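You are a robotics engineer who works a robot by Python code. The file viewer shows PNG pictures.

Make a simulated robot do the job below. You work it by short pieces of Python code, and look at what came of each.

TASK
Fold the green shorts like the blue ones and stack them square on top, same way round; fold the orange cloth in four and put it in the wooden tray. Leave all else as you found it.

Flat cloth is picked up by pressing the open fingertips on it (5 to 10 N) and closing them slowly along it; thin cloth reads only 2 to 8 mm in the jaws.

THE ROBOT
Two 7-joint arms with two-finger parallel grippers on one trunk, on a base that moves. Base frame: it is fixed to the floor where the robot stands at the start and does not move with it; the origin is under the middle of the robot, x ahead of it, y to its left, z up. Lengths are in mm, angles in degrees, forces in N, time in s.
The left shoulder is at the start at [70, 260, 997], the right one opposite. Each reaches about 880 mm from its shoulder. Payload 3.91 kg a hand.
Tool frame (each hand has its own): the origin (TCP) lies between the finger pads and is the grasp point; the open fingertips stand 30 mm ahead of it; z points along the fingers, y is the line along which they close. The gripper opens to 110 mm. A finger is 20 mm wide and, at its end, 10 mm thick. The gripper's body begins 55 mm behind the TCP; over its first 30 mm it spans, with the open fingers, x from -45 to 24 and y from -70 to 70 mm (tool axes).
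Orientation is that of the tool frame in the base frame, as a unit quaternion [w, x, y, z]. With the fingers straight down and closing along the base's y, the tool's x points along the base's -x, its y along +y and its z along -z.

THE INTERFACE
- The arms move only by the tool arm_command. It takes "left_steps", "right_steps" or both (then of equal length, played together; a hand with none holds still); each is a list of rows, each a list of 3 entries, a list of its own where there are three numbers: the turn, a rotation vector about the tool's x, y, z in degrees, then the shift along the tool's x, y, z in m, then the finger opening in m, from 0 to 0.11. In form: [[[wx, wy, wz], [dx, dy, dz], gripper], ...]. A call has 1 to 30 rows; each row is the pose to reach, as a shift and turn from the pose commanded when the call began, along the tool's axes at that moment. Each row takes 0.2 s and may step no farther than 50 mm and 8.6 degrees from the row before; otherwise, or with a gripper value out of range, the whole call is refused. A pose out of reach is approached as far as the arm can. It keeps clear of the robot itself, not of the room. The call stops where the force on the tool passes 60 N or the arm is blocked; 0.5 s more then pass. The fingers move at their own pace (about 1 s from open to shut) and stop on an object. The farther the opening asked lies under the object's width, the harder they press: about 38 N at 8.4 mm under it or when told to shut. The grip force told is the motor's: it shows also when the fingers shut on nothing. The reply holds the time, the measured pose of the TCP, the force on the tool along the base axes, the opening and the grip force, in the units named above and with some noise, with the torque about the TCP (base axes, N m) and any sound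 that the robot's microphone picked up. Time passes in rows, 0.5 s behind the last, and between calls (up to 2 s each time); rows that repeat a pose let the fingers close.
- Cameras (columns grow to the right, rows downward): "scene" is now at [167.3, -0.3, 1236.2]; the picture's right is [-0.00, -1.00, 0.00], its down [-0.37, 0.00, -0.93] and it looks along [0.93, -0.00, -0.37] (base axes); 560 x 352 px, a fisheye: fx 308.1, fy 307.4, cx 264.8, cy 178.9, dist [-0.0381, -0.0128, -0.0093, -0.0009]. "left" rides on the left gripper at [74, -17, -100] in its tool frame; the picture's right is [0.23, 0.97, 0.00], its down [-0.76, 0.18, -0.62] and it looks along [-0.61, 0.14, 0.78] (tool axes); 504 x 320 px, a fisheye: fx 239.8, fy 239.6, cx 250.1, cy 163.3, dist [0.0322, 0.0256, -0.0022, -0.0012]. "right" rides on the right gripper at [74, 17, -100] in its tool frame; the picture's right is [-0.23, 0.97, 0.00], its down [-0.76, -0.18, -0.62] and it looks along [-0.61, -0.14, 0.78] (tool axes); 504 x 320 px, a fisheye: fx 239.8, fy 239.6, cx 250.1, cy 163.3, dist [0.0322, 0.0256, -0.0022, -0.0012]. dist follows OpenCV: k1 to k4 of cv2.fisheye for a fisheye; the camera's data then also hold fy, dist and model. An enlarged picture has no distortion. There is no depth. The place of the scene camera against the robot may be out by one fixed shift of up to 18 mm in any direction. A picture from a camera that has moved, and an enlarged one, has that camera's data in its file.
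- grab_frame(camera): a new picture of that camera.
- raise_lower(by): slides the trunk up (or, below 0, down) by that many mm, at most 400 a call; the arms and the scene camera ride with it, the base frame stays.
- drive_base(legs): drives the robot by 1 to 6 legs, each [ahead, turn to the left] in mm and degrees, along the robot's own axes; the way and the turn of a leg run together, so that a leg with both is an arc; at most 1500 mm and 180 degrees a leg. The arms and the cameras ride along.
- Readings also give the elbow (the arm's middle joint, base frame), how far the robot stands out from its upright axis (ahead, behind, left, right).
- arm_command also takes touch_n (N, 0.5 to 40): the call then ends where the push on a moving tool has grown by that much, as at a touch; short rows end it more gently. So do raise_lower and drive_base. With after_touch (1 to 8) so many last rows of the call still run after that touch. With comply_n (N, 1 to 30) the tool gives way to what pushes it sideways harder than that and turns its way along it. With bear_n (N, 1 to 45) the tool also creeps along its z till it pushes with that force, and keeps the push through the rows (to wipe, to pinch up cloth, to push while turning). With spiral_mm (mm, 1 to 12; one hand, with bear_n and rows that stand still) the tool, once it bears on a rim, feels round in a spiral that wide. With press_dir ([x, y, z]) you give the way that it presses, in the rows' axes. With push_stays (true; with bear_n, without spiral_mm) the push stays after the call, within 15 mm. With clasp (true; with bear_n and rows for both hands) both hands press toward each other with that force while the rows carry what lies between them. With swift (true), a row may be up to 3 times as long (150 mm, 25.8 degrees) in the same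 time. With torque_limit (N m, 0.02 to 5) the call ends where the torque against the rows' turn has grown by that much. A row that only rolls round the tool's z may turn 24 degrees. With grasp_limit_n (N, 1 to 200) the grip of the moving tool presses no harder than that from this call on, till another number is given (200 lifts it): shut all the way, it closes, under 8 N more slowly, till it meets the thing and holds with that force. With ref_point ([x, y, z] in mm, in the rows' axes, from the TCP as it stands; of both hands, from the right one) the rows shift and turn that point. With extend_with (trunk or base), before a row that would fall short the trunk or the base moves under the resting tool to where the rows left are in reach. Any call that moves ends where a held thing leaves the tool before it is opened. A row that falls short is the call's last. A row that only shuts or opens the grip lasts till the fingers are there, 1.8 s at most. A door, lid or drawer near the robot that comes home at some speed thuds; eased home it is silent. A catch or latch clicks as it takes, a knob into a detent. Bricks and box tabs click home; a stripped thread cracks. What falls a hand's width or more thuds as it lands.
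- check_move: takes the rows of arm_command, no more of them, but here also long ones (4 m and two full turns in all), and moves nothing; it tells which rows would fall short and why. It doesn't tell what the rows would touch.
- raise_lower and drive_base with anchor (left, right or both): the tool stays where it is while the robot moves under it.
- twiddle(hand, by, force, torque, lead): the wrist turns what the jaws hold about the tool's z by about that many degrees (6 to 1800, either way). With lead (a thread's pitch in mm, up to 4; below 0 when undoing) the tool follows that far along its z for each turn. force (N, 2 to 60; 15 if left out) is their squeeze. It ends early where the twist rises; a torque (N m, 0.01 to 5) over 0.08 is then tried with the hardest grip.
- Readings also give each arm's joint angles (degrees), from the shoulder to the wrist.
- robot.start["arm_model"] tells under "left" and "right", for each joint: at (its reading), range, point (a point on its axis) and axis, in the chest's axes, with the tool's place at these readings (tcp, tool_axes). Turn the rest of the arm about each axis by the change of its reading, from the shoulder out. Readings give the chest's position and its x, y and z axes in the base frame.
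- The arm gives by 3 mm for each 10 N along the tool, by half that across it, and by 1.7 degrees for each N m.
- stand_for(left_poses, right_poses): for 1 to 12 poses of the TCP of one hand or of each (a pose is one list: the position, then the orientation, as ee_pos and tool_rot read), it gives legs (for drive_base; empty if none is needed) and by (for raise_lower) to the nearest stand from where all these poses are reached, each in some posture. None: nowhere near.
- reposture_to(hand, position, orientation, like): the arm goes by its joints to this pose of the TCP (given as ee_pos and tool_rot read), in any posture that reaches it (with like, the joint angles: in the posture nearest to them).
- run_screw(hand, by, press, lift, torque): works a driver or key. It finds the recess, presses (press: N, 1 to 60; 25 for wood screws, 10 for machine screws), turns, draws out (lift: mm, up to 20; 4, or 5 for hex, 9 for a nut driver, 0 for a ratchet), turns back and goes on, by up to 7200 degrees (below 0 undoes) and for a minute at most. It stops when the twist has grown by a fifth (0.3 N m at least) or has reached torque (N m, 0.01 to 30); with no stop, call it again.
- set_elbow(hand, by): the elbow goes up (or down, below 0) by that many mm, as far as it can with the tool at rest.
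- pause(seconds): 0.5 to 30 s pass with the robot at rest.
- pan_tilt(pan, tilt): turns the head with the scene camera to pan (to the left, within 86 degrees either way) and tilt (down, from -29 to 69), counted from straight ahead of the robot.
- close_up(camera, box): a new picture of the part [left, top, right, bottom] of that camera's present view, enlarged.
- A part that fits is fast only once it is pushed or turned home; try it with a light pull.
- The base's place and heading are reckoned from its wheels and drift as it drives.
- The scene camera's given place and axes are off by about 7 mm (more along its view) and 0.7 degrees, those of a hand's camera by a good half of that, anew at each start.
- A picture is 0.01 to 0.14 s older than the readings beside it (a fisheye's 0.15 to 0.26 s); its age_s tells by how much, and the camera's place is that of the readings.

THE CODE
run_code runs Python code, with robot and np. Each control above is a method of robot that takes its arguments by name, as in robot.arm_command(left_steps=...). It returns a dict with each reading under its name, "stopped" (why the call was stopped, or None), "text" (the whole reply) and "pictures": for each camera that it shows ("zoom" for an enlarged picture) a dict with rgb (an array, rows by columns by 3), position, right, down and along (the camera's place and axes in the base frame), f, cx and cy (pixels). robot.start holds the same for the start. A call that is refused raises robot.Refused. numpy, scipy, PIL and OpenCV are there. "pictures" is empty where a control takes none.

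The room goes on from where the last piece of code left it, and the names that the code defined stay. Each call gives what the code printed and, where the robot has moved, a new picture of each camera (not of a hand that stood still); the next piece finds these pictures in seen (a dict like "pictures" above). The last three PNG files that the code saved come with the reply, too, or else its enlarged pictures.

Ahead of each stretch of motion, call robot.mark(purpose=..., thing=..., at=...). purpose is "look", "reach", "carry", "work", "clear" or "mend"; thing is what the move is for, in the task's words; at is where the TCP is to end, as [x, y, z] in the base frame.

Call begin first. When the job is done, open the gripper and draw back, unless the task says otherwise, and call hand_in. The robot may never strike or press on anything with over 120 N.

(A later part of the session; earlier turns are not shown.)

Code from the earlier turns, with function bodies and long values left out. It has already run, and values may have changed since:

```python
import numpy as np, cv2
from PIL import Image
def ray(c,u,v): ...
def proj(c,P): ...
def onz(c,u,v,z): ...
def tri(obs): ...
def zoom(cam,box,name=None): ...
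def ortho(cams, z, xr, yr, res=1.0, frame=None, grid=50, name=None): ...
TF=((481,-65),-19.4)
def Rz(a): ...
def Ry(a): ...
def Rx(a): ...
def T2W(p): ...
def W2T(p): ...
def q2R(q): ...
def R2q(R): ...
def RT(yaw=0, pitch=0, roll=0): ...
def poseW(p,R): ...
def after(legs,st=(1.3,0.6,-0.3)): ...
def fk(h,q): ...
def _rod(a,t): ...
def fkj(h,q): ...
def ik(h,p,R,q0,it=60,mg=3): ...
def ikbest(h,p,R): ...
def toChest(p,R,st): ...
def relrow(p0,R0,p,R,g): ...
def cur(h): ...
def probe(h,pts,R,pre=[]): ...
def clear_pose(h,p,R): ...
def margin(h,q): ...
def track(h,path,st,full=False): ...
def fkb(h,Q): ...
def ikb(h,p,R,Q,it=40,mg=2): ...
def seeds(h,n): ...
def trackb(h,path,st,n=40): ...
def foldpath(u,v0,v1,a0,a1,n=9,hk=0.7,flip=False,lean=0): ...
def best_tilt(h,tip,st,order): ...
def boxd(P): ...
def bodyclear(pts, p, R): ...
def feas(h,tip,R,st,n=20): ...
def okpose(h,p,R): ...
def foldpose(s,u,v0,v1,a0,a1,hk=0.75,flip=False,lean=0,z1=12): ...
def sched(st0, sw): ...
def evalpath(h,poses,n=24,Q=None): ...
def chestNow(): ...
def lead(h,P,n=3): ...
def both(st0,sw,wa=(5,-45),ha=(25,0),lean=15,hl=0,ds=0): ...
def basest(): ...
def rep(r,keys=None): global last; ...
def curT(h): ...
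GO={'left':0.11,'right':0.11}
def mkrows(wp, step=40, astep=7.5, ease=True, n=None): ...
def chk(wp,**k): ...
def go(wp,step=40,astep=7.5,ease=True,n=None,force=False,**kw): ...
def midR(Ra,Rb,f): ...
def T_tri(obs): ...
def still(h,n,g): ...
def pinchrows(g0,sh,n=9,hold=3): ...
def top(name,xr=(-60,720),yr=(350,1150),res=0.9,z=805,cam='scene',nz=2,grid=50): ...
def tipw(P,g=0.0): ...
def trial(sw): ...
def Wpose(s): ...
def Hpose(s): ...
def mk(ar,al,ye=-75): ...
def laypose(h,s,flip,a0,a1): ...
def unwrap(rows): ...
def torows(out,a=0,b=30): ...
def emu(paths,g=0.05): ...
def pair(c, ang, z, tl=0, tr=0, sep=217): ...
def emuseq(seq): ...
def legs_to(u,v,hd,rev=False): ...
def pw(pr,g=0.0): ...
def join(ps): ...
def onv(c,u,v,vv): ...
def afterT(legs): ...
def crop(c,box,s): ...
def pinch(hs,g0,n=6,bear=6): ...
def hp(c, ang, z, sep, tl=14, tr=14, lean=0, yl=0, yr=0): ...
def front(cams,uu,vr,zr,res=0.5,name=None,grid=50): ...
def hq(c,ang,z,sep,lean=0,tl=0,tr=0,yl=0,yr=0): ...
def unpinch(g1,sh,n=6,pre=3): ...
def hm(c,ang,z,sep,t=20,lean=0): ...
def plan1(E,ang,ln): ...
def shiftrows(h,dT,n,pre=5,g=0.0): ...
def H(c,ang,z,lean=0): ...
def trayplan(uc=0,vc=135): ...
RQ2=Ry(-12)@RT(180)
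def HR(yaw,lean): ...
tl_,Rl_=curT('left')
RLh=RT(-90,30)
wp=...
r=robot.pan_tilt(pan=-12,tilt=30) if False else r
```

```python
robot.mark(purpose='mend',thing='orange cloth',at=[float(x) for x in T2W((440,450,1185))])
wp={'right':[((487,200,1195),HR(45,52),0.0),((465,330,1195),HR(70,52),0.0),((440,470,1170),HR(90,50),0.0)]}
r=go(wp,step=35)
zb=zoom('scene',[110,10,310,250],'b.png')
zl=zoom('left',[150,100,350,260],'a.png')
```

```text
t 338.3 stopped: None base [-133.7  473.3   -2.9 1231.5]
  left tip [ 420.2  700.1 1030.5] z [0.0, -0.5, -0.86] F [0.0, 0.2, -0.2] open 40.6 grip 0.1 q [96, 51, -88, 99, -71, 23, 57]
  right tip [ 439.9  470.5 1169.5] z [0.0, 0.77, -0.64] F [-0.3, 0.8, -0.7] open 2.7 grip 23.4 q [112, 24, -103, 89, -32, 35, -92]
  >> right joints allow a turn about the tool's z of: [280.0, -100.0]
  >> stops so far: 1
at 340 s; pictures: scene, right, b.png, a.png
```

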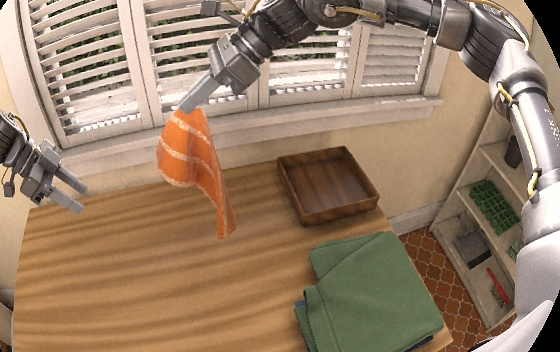

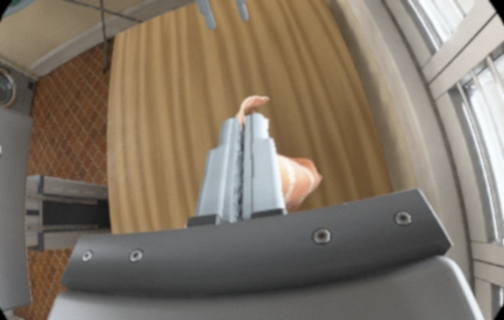

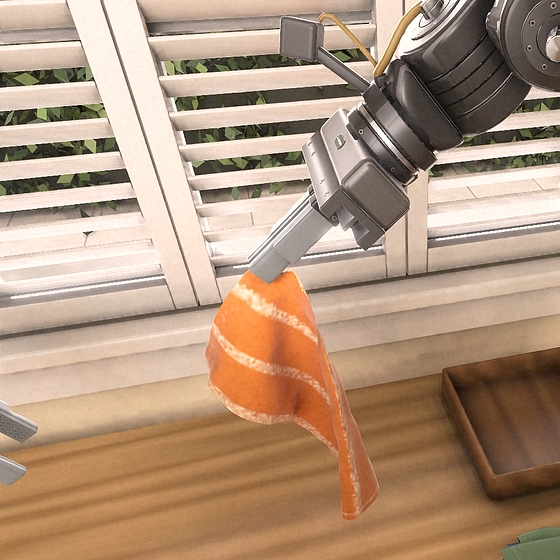

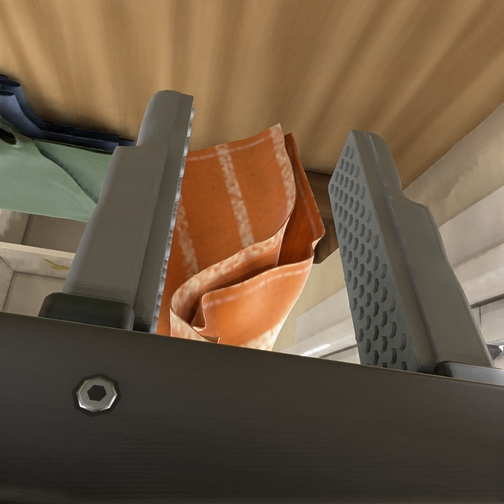

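```python
robot.mark(purpose='reach',thing='orange cloth',at=[float(x) for x in T2W((450,690,1125))])
r=go({'left':[((450,665,1105),RT(-90,50),0.05)]},step=30)
zb=zoom('scene',[135,85,245,205],'b.png')
zl=zoom('left',[170,40,370,220],'a.png')
```

```text
t 342.3 stopped: None base [-133.7  473.3   -2.9 1231.5]
  left tip [ 450.4  664.7 1104.9] z [-0.0, -0.76, -0.65] F [-0.2, 0.3, -0.1] open 50.3 grip 0.1 q [94, 52, -80, 91, -64, 36, 56]
  right tip [ 440.1  470.3 1169.3] z [0.0, 0.77, -0.64] F [-0.2, 0.1, -0.6] open 2.7 grip 23.6 q [112, 24, -103, 89, -32, 35, -92]
  >> left joints allow a turn about the tool's z of: [250.0, -120.0]
  >> stops so far: 1
at 343 s; pictures: scene, left, b.png, a.png
```

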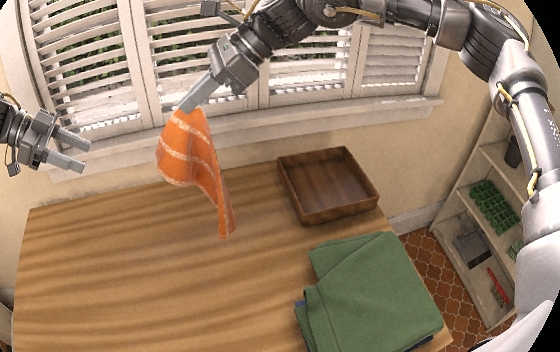

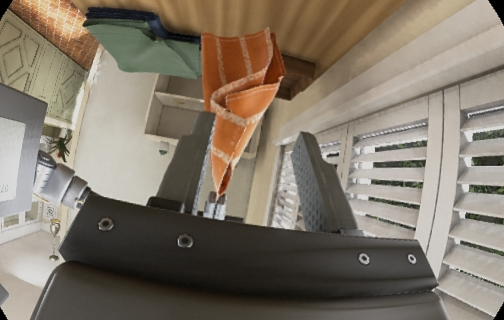

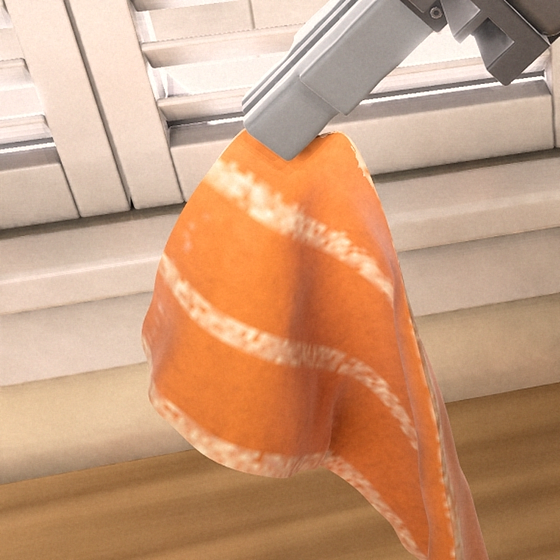

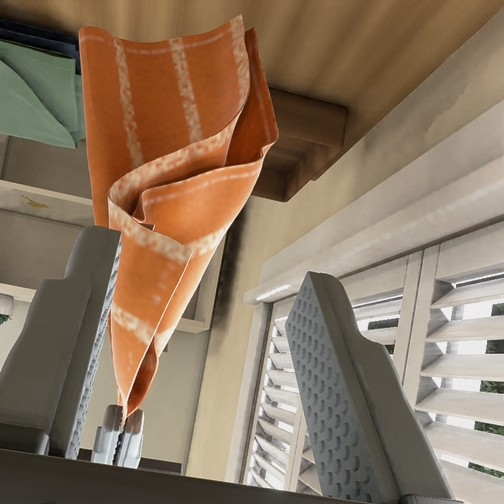

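```python
zb2=zoom('scene',[195,175,265,245],'b.png')
zl2=zoom('left',[195,15,295,115],'a.png')
zr2=zoom('right',[220,80,340,220],'c.png')
```

```text
at 343 s; pictures: b.png, a.png, c.png
```

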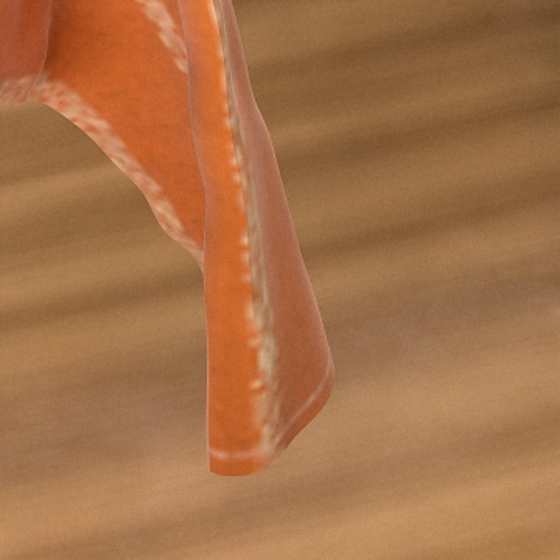

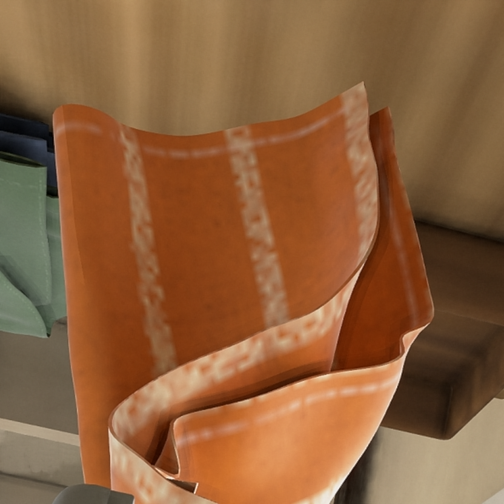

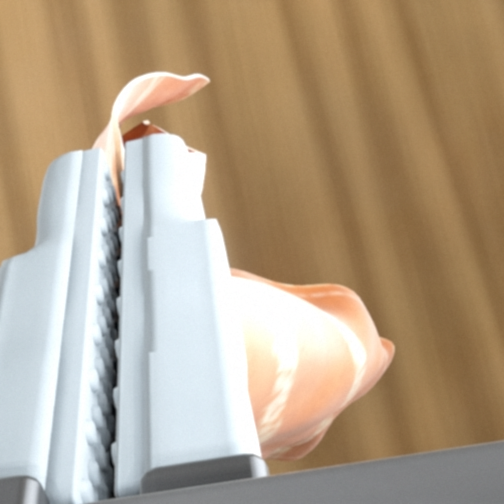

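```python
Pc,e=T_tri([(zl2,58,108),(zb2,228,474)]);print('crease corner',Pc,e)
print('bulge',T_tri([(zl2,190,137),(zb2,333,385)]))
for nm,px in [('inner',(362,83)),('outer',(386,108))]:
    d=Rz(-TF[1])@ray(zl2,*px);p=W2T(zl2['position'])
    for s in range(380,500,15):
        q=p+d*s;print(nm,s,q.round(0),round(np.linalg.norm(q-Pc)),round(np.linalg.norm(q-curT('right')[0])))
```

```text
crease corner [368.  441.3 913.3] [1.7 1.7]
bulge (array([413.6, 402.4, 886.1]), array([0.4, 0.4]))
inner 380 [469. 503. 915.] 118 258
inner 395 [471. 491. 906.] 114 266
inner 410 [472. 479. 898.] 112 274
inner 425 [473. 466. 889.] 111 282
inner 440 [475. 454. 881.] 112 291
inner 455 [476. 442. 872.] 116 301
inner 470 [478. 430. 863.] 121 311
inner 485 [479. 418. 855.] 128 321
outer 380 [479. 501. 919.] 126 255
outer 395 [480. 489. 911.] 122 262
outer 410 [482. 477. 903.] 120 270
outer 425 [484. 464. 894.] 120 279
outer 440 [486. 452. 886.] 121 288
outer 455 [488. 440. 877.] 125 297
outer 470 [489. 427. 869.] 130 307
outer 485 [491. 415. 861.] 136 318
at 343 s; pictures: none, as the robot has not moved
```

```python
def tcpof(pr,h): return (pr[h][0]-30*pr[h][1][:,2],pr[h][1])
def evalseq(prs,st):
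    o=[]
    for h in ('left','right'):
        E,Q,PT=trackb(h,[tcpof(p,h) for p in prs],st)
        o.append((round(E.max()),round(min(margin(h,q) for q in Q))))
    return o
for u0 in (-450,-520,-600):
  for zc in (1100,1231):
    for ln in (70,85):
        prs=[hp((-70,500),0,810,105,18,18,ln),hp((-15,500),0,803,105,18,18,ln),hp((10,500),0,900,105,18,18,60),hp((60,500),0,1100,105,18,18,40)]
        print(u0,zc,ln,evalseq(prs,(u0,500,0,zc)))
```

```text
-450 1100 70 [(116, 2), (116, 2)]
-450 1100 85 [(115, 2), (115, 2)]
-450 1231 70 [(46, 2), (46, 2)]
-450 1231 85 [(53, 2), (53, 2)]
-520 1100 70 [(83, 2), (82, 2)]
-520 1100 85 [(83, 2), (82, 2)]
-520 1231 70 [(0, 2), (0, 2)]
-520 1231 85 [(25, 2), (25, 2)]
-600 1100 70 [(5, 2), (5, 2)]
-600 1100 85 [(0, 2), (0, 2)]
-600 1231 70 [(0, 6), (0, 6)]
-600 1231 85 [(0, 6), (0, 6)]
at 343 s; pictures: none, as the robot has not moved
```

```python
rc=robot.grab_frame(camera='right')['pictures']['right'];lc=robot.grab_frame(camera='left')['pictures']['left']
ims=[]
for c in (rc,lc):
    im=cv2.resize(np.ascontiguousarray(c['rgb']),None,fx=2,fy=2,interpolation=cv2.INTER_CUBIC)
    for (uu,vv),col in (((-584,496),(0,255,0)),((-134,473),(0,255,255))):
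        P=np.array([T2W((uu+320*np.cos(a),vv+320*np.sin(a),0)) for a in np.linspace(0,2*np.pi,60)])
        for p in proj(c,P): cv2.circle(im,(int(2*p[0]),int(2*p[1])),2,col,-1)
    ims.append(im)
Image.fromarray(ims[0]).save('a.png');Image.fromarray(ims[1]).save('b.png')
st_=robot.start['pictures']
Image.fromarray(np.hstack([st_['left']['rgb'],st_['right']['rgb']])).save('c.png')
```

```text
at 343 s; pictures: a.png, b.png, c.png
```

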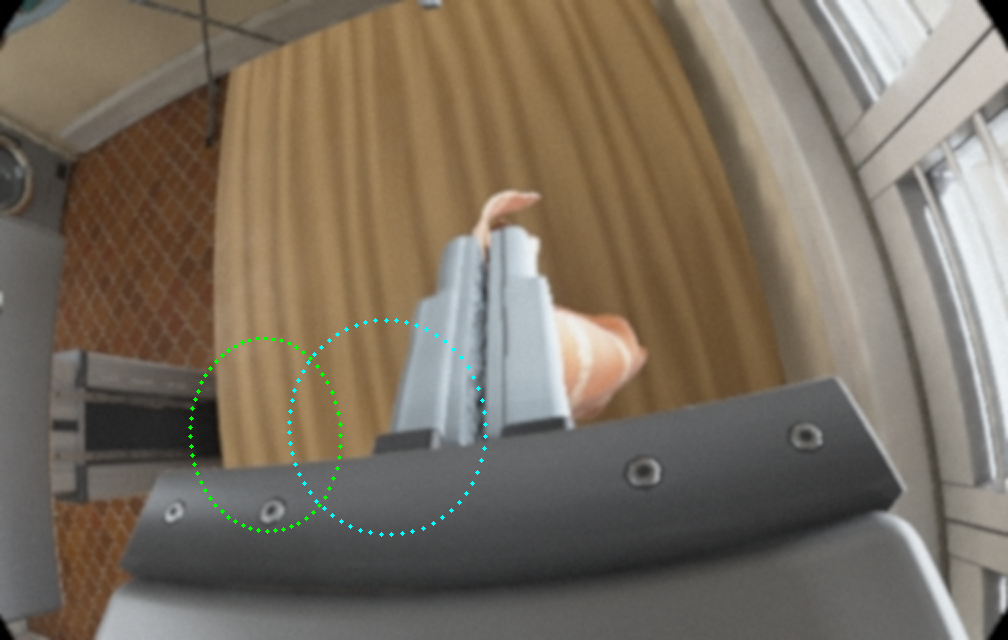

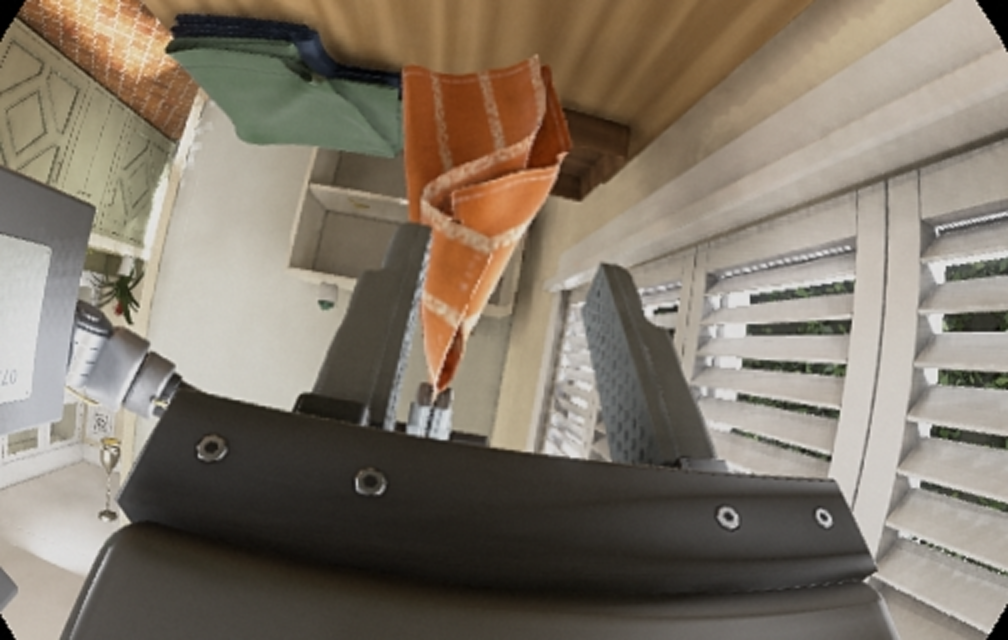

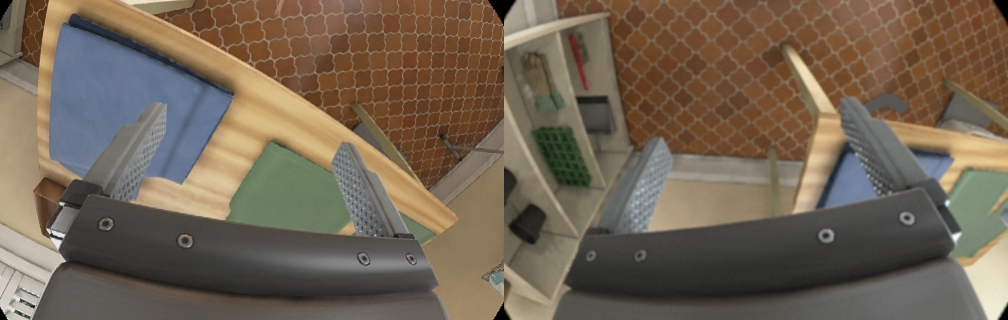

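```python
o=ortho([st_['right'],st_['left']],0,(-1100,100),(-300,1100),2.0,frame=TF,grid=200)
cv2.circle(o,(int((1100-496)/2),int((100+584)/2)),160,(0,255,0),1);Image.fromarray(o).save('a.png')
stB=(-584,496,-2.9,1231)
VH=440
lay=[((-25,VH,1010),HR(28,50)),((40,VH+22,1010),HR(26,48)),((130,VH+52,965),HR(18,40)),((190,VH+70,915),HR(8,30)),((222,VH+82,860),HR(2,24)),((236,VH+98,822),HR(0,20))]
Lw=((-130,690,900),RT(-90,18)@np.eye(3))
Lw=((-110,680,880),Ry(-65)@RT(-90,18))
print(emuseq([({'left':Lw,'right':p},stB) for p in lay]))
for tl in (14,20):
  prs=[hp((-90,462),0,830,105,tl,tl,70),hp((-60,462),0,803,105,tl,tl,80),hp((-15,462),0,803,105,tl,tl,80),hp((-5,462),0,900,105,tl,tl,60),hp((30,462),0,1050,105,tl,tl,40),hp((60,462),0,1190,105,tl,tl,35)]
  print(tl,evalseq(prs,stB),emuseq([(p,stB) for p in prs]))
```

```text
right hand would fall short: row 5, 6 (row 5: joint 2 at its end (1 is at the shoulder); short by 50.0 mm and 6.0
14 [(0, 4), (12, 2)] left hand would fall short: row 6 (row 6: joint 6 at its end (1 is at the shoulder); short by 104.0 mm and 3.0
20 [(9, 2), (0, 2)] left hand would fall short: row 5, 6 (row 5: the arm would meet the robot's body; short by 97.0 mm and 12.0
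at 343 s; pictures: scene, a.png
```

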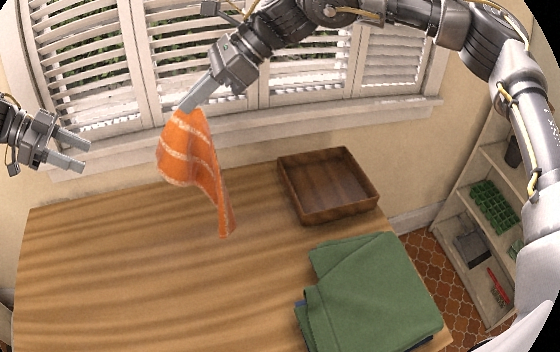

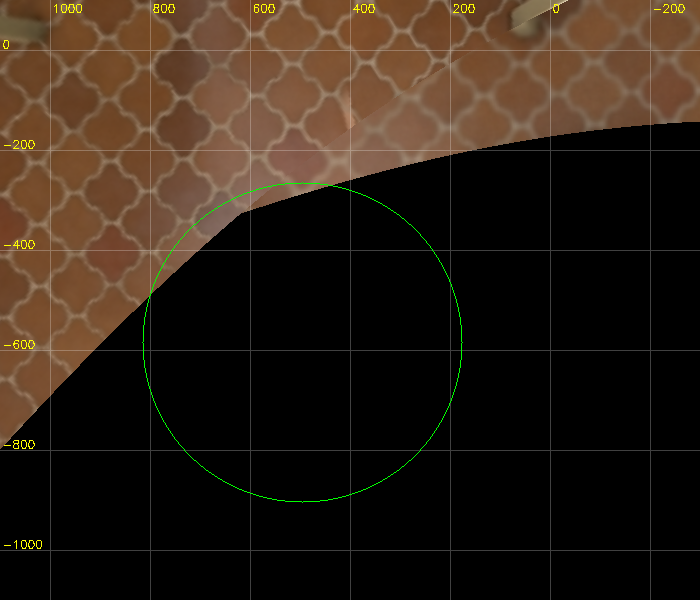

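```python
allp=[]
def collect(x,nm,d=0):
    if isinstance(x,dict):
        if 'rgb' in x and 'position' in x: allp.append((nm,x));return
        if d<3:
            for k_,v_ in x.items(): collect(v_,nm+'.'+str(k_),d+1)
    elif isinstance(x,(list,tuple)) and d<2 and len(x)<30:
        for i,v_ in enumerate(x): collect(v_,nm+'.'+str(i),d+1)
for k_ in list(globals()):
    if k_ not in ('allp','robot') and not k_.startswith('_'): collect(globals()[k_],k_)
good=[];seenid=set()
for nm,c in allp:
    if id(c) in seenid or c.get('model')!='fisheye':continue
    seenid.add(id(c))
    p=W2T(c['position']);uv=proj(c,T2W((-650,496,0)))
    if 0<uv[0]<c['rgb'].shape[1] and 0<uv[1]<c['rgb'].shape[0] and p[0]<420:
        good.append((nm,c));print(nm,p.round(),uv.round())
ims=[]
for nm,c in good[:12]:
    o=ortho([c],0,(-1200,0),(-100,1100),4.0,frame=TF,grid=0);cv2.circle(o,(int((1100-496)/4),int(584/4)),80,(0,255,0),1);cv2.putText(o,nm,(2,12),0,0.4,(255,255,0),1);ims.append(o)
while len(ims)%4:ims.append(np.zeros_like(ims[0]))
Image.fromarray(np.vstack([np.hstack(ims[i:i+4]) for i in range(0,len(ims),4)])).save('a.png')
for zc in (1231,1300,1380):
  for tl in (14,20):
    stT=(-134,473,-20,zc)
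    prs=[hp((400,400),0,1190,105,tl,tl,70),hp((450,131),0,1190,105,tl,tl,70),hp((460,131),0,1120,105,tl,tl,60),hp((540,131),0,1050,105,tl,tl,50),hp((610,131),0,965,105,tl,tl,42),hp((600,131),0,930,105,tl,tl,38),hp((530,131),0,885,105,tl,tl,28),hp((470,131),0,824,105,tl,tl,17)]
    print(zc,tl,evalseq(prs[1:],stT),emuseq([(p,stT) for p in prs[1:]]))
```

```text
S2.left [  83. 1164.  967.] [94. 42.]
S3.left [  99.  874. 1132.] [96. 15.]
Sb [400. 682. 950.] [41. 81.]
S5.right [ 417.  404. 1091.] [35.  8.]
S6.right [ 195.  -30. 1275.] [355. 129.]
S6.left [ 119.  179. 1274.] [309. 130.]
S7.right [ 353. -150. 1105.] [283. 159.]
S7.left [  74.  348. 1140.] [196. 130.]
S10.left [ 311.  773. 1016.] [44.  4.]
1231 14 [(0, 3), (0, 2)] every row is in reach
1231 20 [(0, 4), (0, 2)] every row is in reach
1300 14 [(0, 6), (0, 2)] left hand would fall short: row 1 (row 1: the arm would meet the robot's body; short by 8.0 mm and 2.0
1300 20 [(0, 3), (2, 2)] right hand would fall short: row 5 (row 5: the arm is stretched; short by 8.0 mm and 1.0
1380 14 [(10, 2), (19, 2)] left hand would fall short: row 1, 4, 5, 7 (row 1: joint 2, 5 at its end (1 is at the shoulder); short by 5.0 mm and 1.0 | right hand would fall short: row 4, 5, 6 (row 4: the arm is stretched; short by 9.0 mm and 1.0
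1380 20 [(0, 4), (34, 2)] left hand would fall short: row 5, 7 (row 5: joint 3 at its end (1 is at the shoulder); short by 12.0 mm and 1.0 | right hand would fall short: row 4, 5, 6, 7 (row 4: the arm is stretched; short by 22.0 mm and 2.0
at 343 s; pictures: scene, a.png
```

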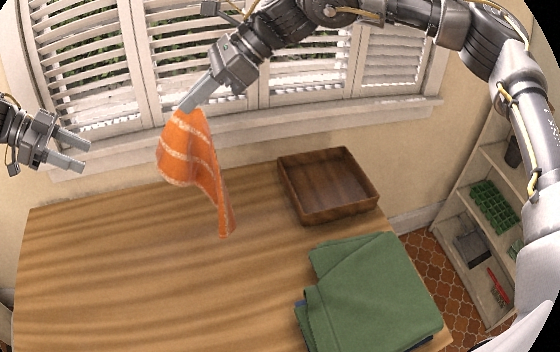

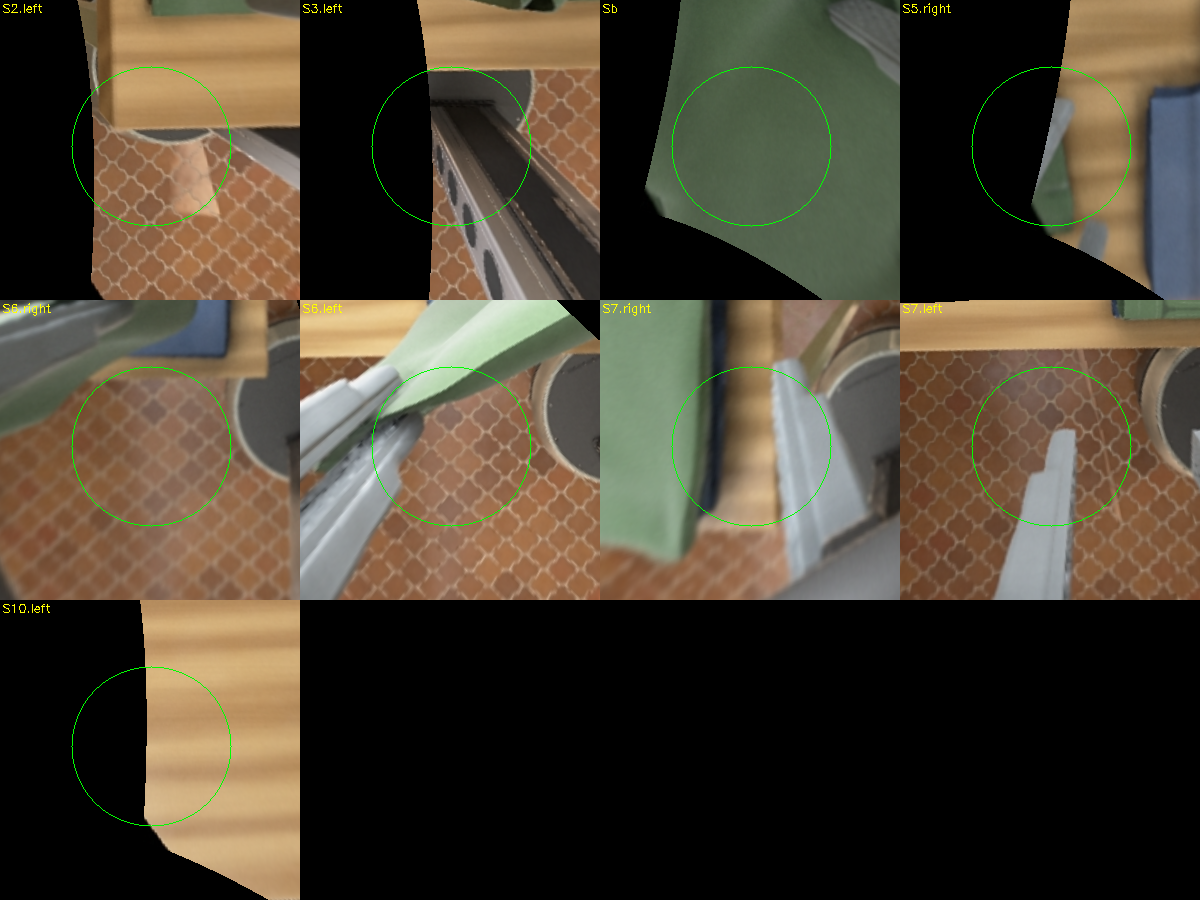

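```python
for stB in [(-584,496,-2.9,1231),(-560,495,-2.9,1231),(-560,480,0,1231)]:
  for VH,le in ((440,35),(440,45)):
    lay=[((-25,VH,1010),HR(28,50)),((40,VH+22,1010),HR(26,50)),((130,VH+52,965),HR(22,48)),((190,VH+70,915),HR(16,le+3)),((222,VH+82,860),HR(12,le)),((236,VH+98,825),HR(10,le))]
    print(stB,le,emuseq([({'left':Lw,'right':p},stB) for p in lay]))
  for tl in (14,20):
    prs=[hp((-90,462),0,830,105,tl,tl,75),hp((-60,462),0,803,105,tl,tl,80),hp((-15,462),0,803,105,tl,tl,80),hp((20,462),0,900,105,tl,tl,75),hp((80,462),0,1050,105,tl,tl,72),hp((130,470),0,1190,105,tl,tl,72)]
    print('   ',tl,evalseq(prs,stB),emuseq([(p,stB) for p in prs]))
```

```text
(-584, 496, -2.9, 1231) 35 right hand would fall short: row 5, 6 (row 5: joint 2, 3 at its end (1 is at the shoulder); short by 29.0 mm and 2.0
(-584, 496, -2.9, 1231) 45 right hand would fall short: row 5, 6 (row 5: joint 2 at its end (1 is at the shoulder); short by 4.0 mm and 0.0
    14 [(0, 18), (0, 8)] every row is in reach
    20 [(0, 8), (0, 25)] every row is in reach
(-560, 495, -2.9, 1231) 35 right hand would fall short: row 5, 6 (row 5: joint 2, 3 at its end (1 is at the shoulder); short by 7.0 mm and 1.0
(-560, 495, -2.9, 1231) 45 right hand would fall short: row 6 (row 6: joint 2 at its end (1 is at the shoulder); short by 18.0 mm and 1.0
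    14 [(0, 2), (0, 2)] every row is in reach
    20 [(0, 10), (0, 2)] every row is in reach
(-560, 480, 0, 1231) 35 right hand would fall short: row 6 (row 6: joint 2 at its end (1 is at the shoulder); short by 22.0 mm and 1.0
(-560, 480, 0, 1231) 45 right hand would fall short: row 6 (row 6: joint 2 at its end (1 is at the shoulder); short by 11.0 mm and 1.0
    14 [(0, 17), (0, 9)] every row is in reach
    20 [(0, 5), (0, 2)] every row is in reach
at 343 s; pictures: scene
```

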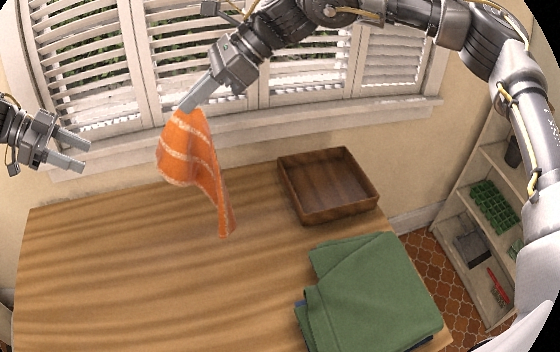

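```python
for stB in [(-574,470,3,1231),(-574,465,5,1231)]:
  for VH,le in ((440,30),(440,40)):
    lay=[((-25,VH,1010),HR(28,50)),((40,VH+22,1010),HR(26,50)),((130,VH+52,965),HR(22,48)),((190,VH+70,915),HR(16,le+3)),((222,VH+82,860),HR(12,le)),((236,VH+98,825),HR(10,le))]
    print(stB,le,emuseq([({'left':Lw,'right':p},stB) for p in lay]))
  for tl in (14,20):
    prs=[hp((-90,462),0,830,105,tl,tl,75),hp((-60,462),0,803,105,tl,tl,80),hp((-15,462),0,803,105,tl,tl,80),hp((20,462),0,900,105,tl,tl,75),hp((80,462),0,1050,105,tl,tl,72),hp((130,470),0,1190,105,tl,tl,72)]
    print('   ',tl,evalseq(prs,stB),emuseq([(p,stB) for p in prs]))
```

```text
(-574, 470, 3, 1231) 30 right hand would fall short: row 5, 6 (row 5: joint 3 at its end (1 is at the shoulder); short by 18.0 mm and 1.0
(-574, 470, 3, 1231) 40 right hand would fall short: row 6 (row 6: joint 2 at its end (1 is at the shoulder); short by 27.0 mm and 1.0
    14 [(0, 2), (0, 12)] every row is in reach
    20 [(0, 6), (0, 2)] every row is in reach
(-574, 465, 5, 1231) 30 right hand would fall short: row 5, 6 (row 5: joint 3 at its end (1 is at the shoulder); short by 11.0 mm and 1.0
(-574, 465, 5, 1231) 40 right hand would fall short: row 6 (row 6: joint 3 at its end (1 is at the shoulder); short by 17.0 mm and 1.0
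    14 [(0, 8), (0, 24)] every row is in reach
    20 [(0, 3), (0, 2)] every row is in reach
at 343 s; pictures: scene
```

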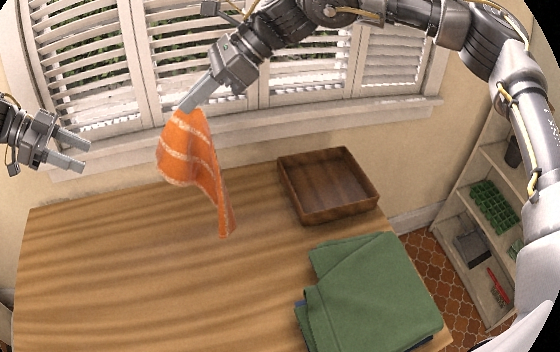

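```python
for stB in [(-574,465,5,1231),(-550,466,5,1231),(-574,465,5,1180)]:
  for yw,le in ((20,45),(25,52),(10,50)):
    lay=[((-25,VH,1010),HR(28,50)),((40,VH+22,1010),HR(28,50)),((130,VH+52,965),HR(26,50)),((190,VH+70,915),HR(yw+2,le)),((222,VH+82,860),HR(yw,le)),((250,VH+105,825),HR(yw,le))]
    print(stB,yw,le,emuseq([({'left':Lw,'right':p},stB) for p in lay]))
  for tl in (16,):
    prs=[hp((-90,462),0,830,105,tl,tl,75),hp((-60,462),0,803,105,tl,tl,80),hp((-15,462),0,803,105,tl,tl,80),hp((20,462),0,900,105,tl,tl,75),hp((80,462),0,1050,105,tl,tl,72),hp((130,470),0,1190,105,tl,tl,72)]
    print('   ',tl,evalseq(prs,stB),emuseq([(p,stB) for p in prs]))
```

```text
(-574, 465, 5, 1231) 20 45 right hand would fall short: row 6 (row 6: joint 3 at its end (1 is at the shoulder); short by 10.0 mm and 0.0
(-574, 465, 5, 1231) 25 52 every row is in reach
(-574, 465, 5, 1231) 10 50 right hand would fall short: row 6 (row 6: the arm is stretched; short by 7.0 mm and 0.0
    16 [(0, 7), (0, 2)] every row is in reach
(-550, 466, 5, 1231) 20 45 every row is in reach
(-550, 466, 5, 1231) 25 52 every row is in reach
(-550, 466, 5, 1231) 10 50 every row is in reach
    16 [(0, 2), (0, 20)] every row is in reach
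(-574, 465, 5, 1180) 20 45 every row is in reach
(-574, 465, 5, 1180) 25 52 every row is in reach
(-574, 465, 5, 1180) 10 50 every row is in reach
    16 [(0, 7), (0, 19)] every row is in reach
at 343 s; pictures: scene
```

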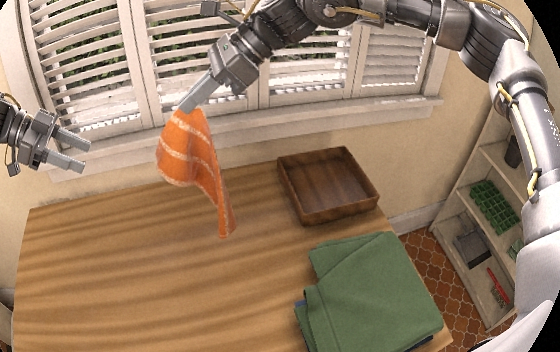

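```python
ref_before=top('c.png',xr=(-60,720),yr=(-20,700),res=1.0,z=800,nz=2)
print(afterT([[-421,8]]))
robot.mark(purpose='carry',thing='orange cloth',at=[float(x) for x in T2W((-40,430,1030))])
r=robot.drive_base(legs=[[-421,8]]);rep(r)
ref_after=top('b.png',xr=(-60,720),yr=(-20,700),res=1.0,z=800,nz=2)
```

```text
(array([-554.3,  465.2]), 5.0999999999999694)
t 346.2 stopped: None base [-552.3  471.5    4.7 1231.6]
  left tip [  -1.6  739.7 1105.4] z [0.1, -0.75, -0.65] F [-0.1, -0.1, -0.2] open 50.3 grip 0.1 q [94, 52, -80, 91, -64, 36, 56]
  right tip [  15.2  545.6 1170.2] z [-0.11, 0.76, -0.64] F [-0.5, -0.1, -0.5] open 2.7 grip 23.6 q [112, 24, -103, 89, -32, 35, -92]
  >> stops so far: 1
at 349 s; pictures: scene, right, left, c.png, b.png
```

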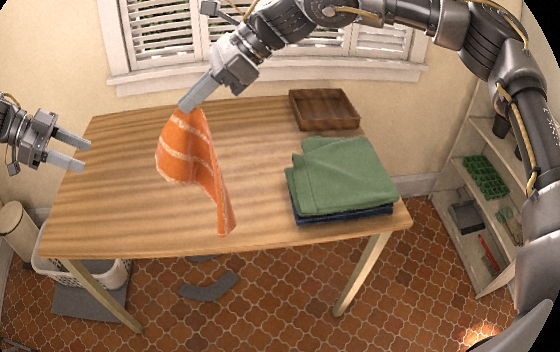

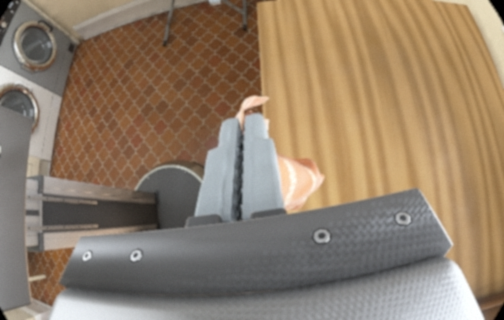

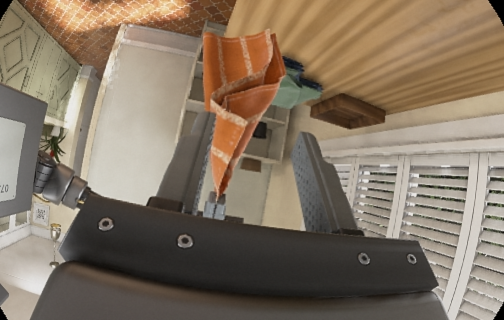

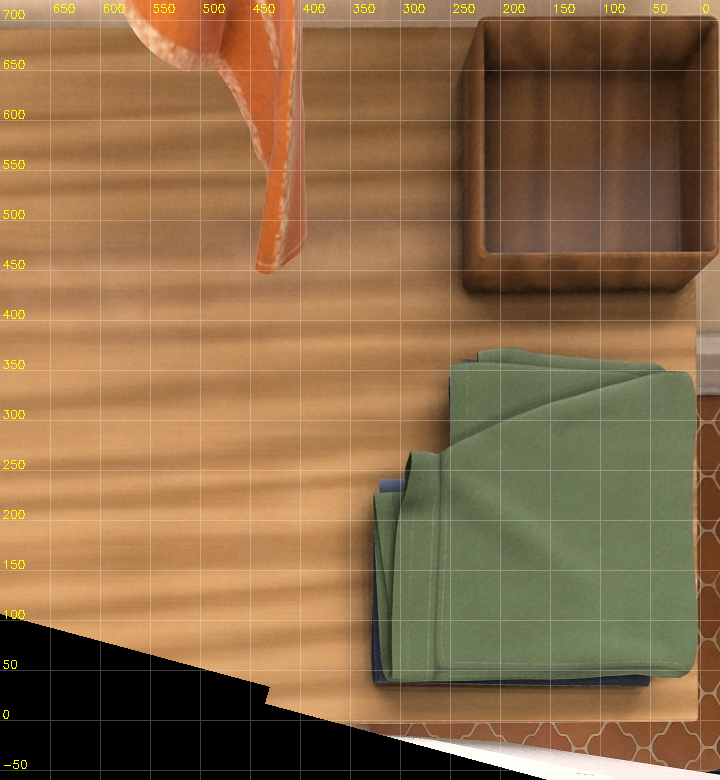

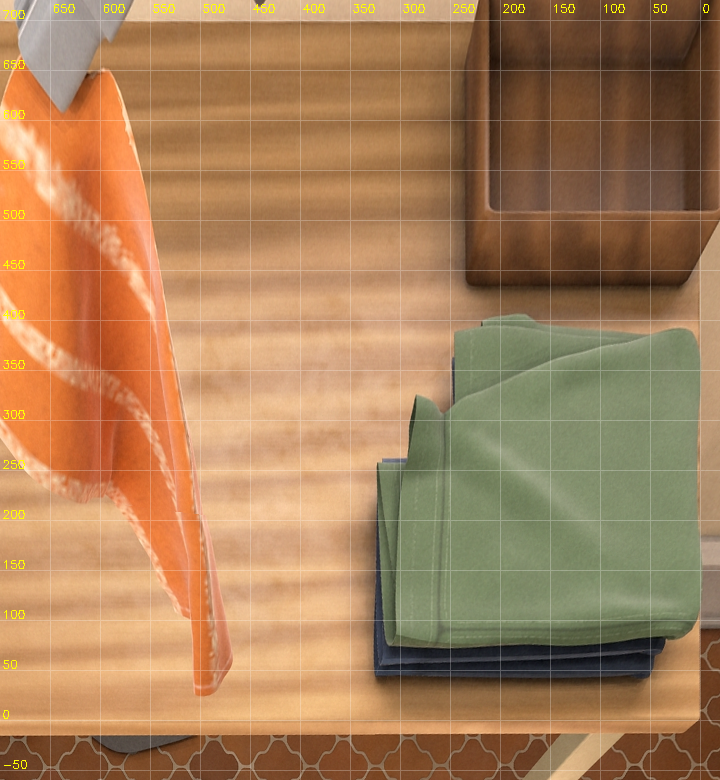

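```python
zr=zoom('right',[215,20,315,120]);zl=zoom('left',[190,0,290,100])
o1=ortho([seen['right'],zr],800,(-80,80),(500,1100),0.6,frame=TF,grid=20)
o2=ortho([seen['left'],zl],800,(-80,80),(0,600),0.6,frame=TF,grid=20)
Image.fromarray(np.vstack([o1,o2])).save('a.png')
```

```text
at 350 s; pictures: a.png
```

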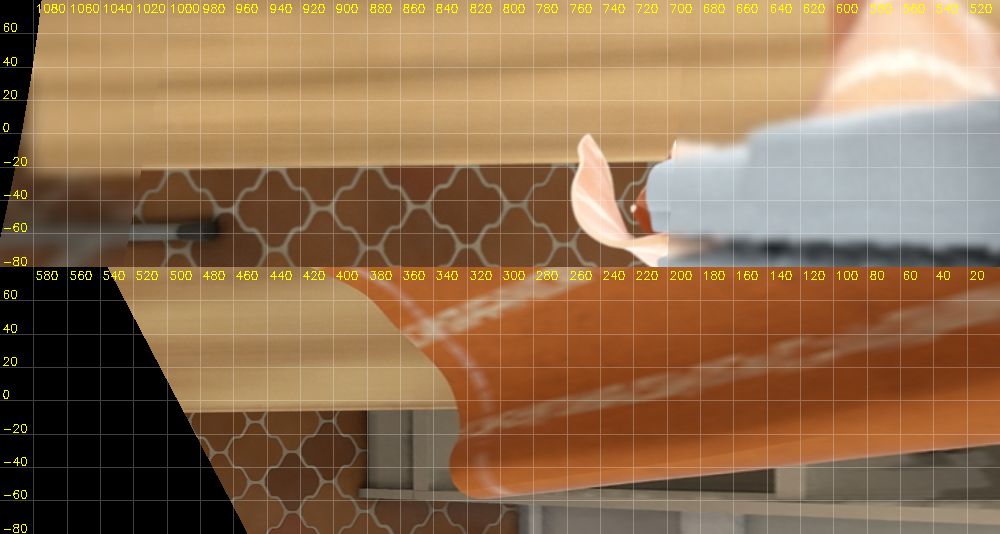

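```python
robot.mark(purpose='carry',thing='orange cloth',at=[float(x) for x in T2W((-50,429,1030))])
tl_,Rl_=curT('left');RLw=Ry(-70)@RT(-90,18)
wp={'right':[((-20,475,1150),HR(48,50),0.0),((-32,443,1095),HR(28,50),0.0),((-30,440,1012),HR(28,50),0.0)],
    'left':[((-50,720,1010),midR(Rl_,RLw,0.5),0.055),((-85,690,920),midR(Rl_,RLw,0.85),0.06),((-100,665,860),RLw,0.06)]}
r=go(wp,step=30,astep=6)
zb=zoom('scene',[170,110,350,300],'b.png')
```

```text
t 354.6 stopped: None base [-552.3  471.5    4.7 1232.3]
  left tip [-99.7 665.4 859. ] z [0.89, -0.31, -0.33] F [-1.2, 0.8, -0.4] open 59.3 grip 0.0 q [14, 44, -74, 127, 43, -36, -63]
  right tip [ -28.8  440.1 1011.3] z [0.67, 0.36, -0.64] F [-0.6, 0.6, -0.7] open 2.3 grip 24.0 q [111, 15, -120, 136, -61, -52, 3]
  >> left joints allow a turn about the tool's z of: [110.0, -230.0]
  >> right joints allow a turn about the tool's z of: [170.0, -170.0]
  >> stops so far: 1
at 355 s; pictures: scene, right, left, b.png
```

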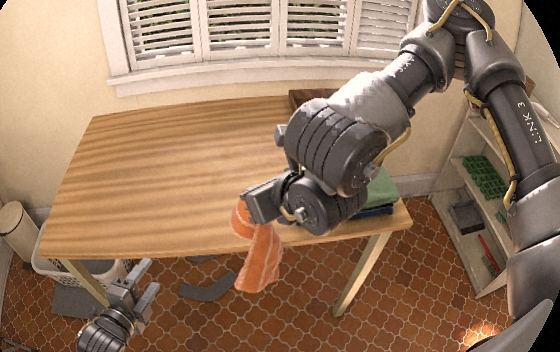

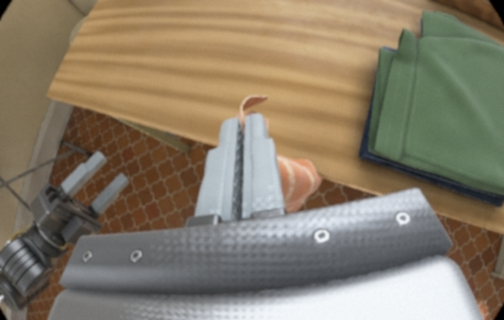

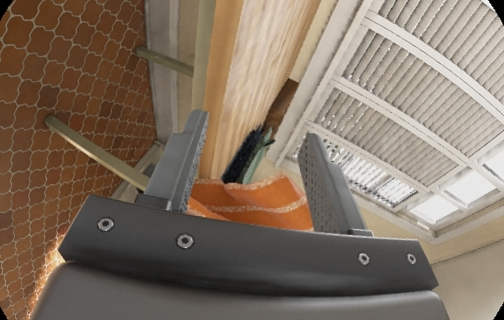

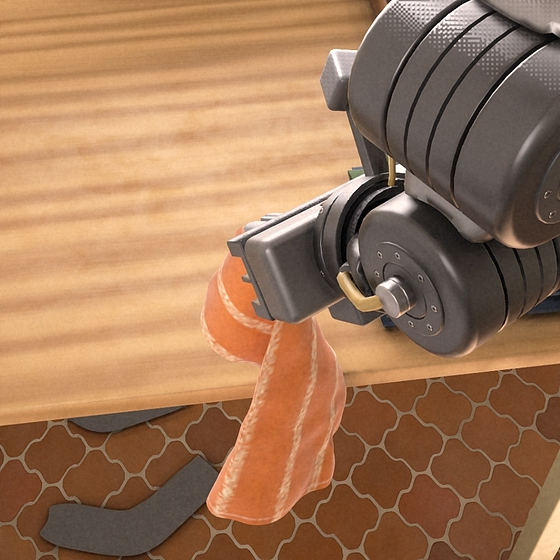

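```python
robot.mark(purpose='carry',thing='orange cloth',at=[float(x) for x in T2W((185,520,880))])
wp={'right':[((40,VH+22,1008),HR(27,50),0.0),((120,VH+52,962),HR(22,48),0.0),((172,VH+72,908),HR(16,46),0.0),((200,VH+88,862),HR(12,45),0.0)]}
r=go(wp,step=25,astep=6)
zb=zoom('scene',[150,130,310,290],'b.png')
```

```text
t 358.6 stopped: None base [-552.2  471.6    4.7 1231.2]
  left tip [-99.6 665.3 859.2] z [0.89, -0.31, -0.33] F [-1.2, 0.7, -0.4] open 59.3 grip 0.0 q [14, 44, -74, 127, 43, -36, -63]
  right tip [199.8 527.3 862.1] z [0.69, 0.14, -0.71] F [-0.8, 0.7, -0.5] open 2.3 grip 23.7 q [85, -2, -117, 60, -38, -30, -37]
  >> right joints allow a turn about the tool's z of: [290.0, -160.0]
  >> stops so far: 1
at 359 s; pictures: scene, right, b.png
```

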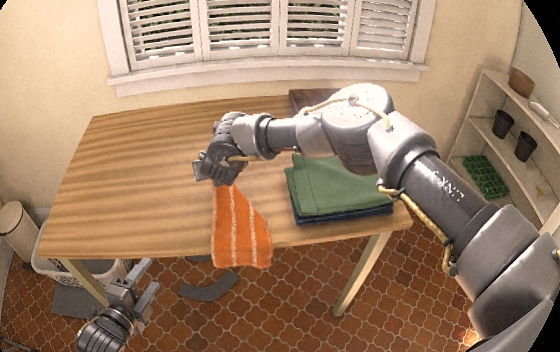

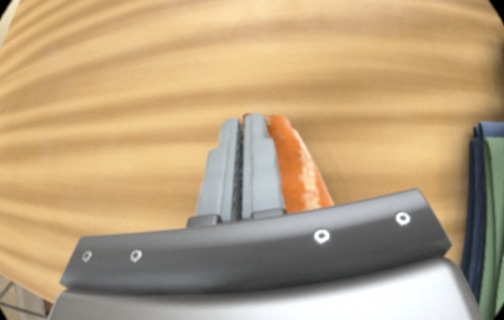

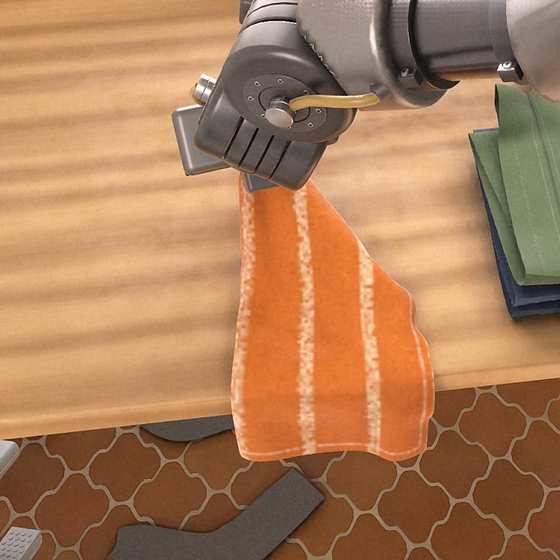

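```python
zb=zoom('scene',[200,210,285,285],'b.png')
lc=robot.grab_frame(camera='left')['pictures']['left']
zl=zoom('left',[140,120,320,250],'a.png')
ortho([seen['scene'],zb],803,(-120,220),(330,600),0.45,frame=TF,grid=20,name='c.png');
```

```text
at 359 s; pictures: b.png, a.png, c.png
```

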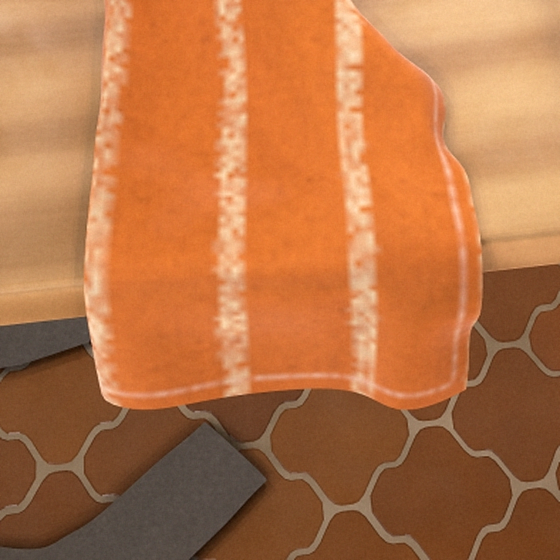

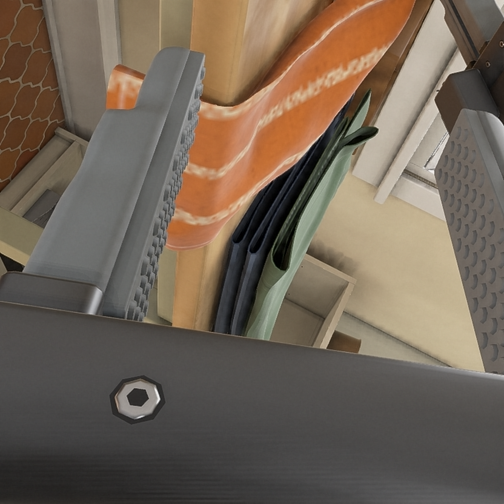

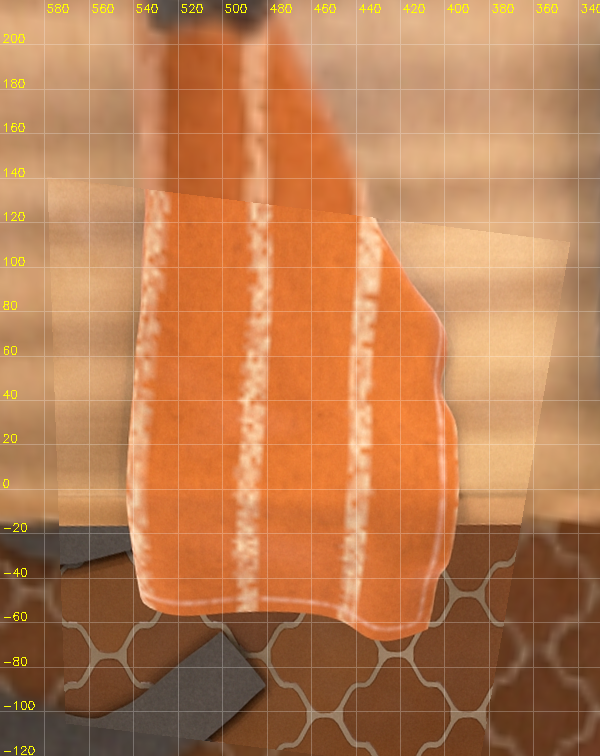

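```python
print(T_tri([(zl,112,70),(zb,105,400)]))
robot.mark(purpose='carry',thing='orange cloth',at=[float(x) for x in T2W((215,545,846))])
wp={'right':[((222,541,845),HR(14,45),0.0),((236,552,824),HR(16,45),0.0)]}
r=go(wp,step=12,astep=6)
zb=zoom('scene',[195,195,290,285],'b.png')
zl=zoom('left',[140,120,320,250],'a.png')
ortho([r['pictures']['scene'],zb],803,(-120,220),(330,600),0.45,frame=TF,grid=20,name='c.png');
```

```text
(array([-23.7, 540.8, 747.4]), array([3.3, 3.3]))
t 360.9 stopped: None base [-552.2  471.6    4.7 1231.2]
  left tip [-99.6 665.4 859.2] z [0.89, -0.31, -0.33] F [-1.0, 0.9, -0.4] open 59.3 grip 0.0 q [14, 44, -74, 127, 43, -36, -63]
  right tip [236.4 551.8 824.4] z [0.68, 0.19, -0.71] F [-1.2, 0.6, -0.2] open 2.3 grip 23.6 q [78, -11, -121, 34, -30, -15, -49]
  >> right joints allow a turn about the tool's z of: [250.0, -140.0]
  >> stops so far: 1
Traceback (most recent call last):
  File "code154", line 8, in <module>
    ortho([r['pictures']['scene'],zb],803,(-120,220),(330,600),0.45,frame=TF,grid=20,name='c.png');
           ~~~~~~~~~~~~~^^^^^^^^^
KeyError: 'scene'
at 361 s; pictures: scene, right, b.png, a.png
```

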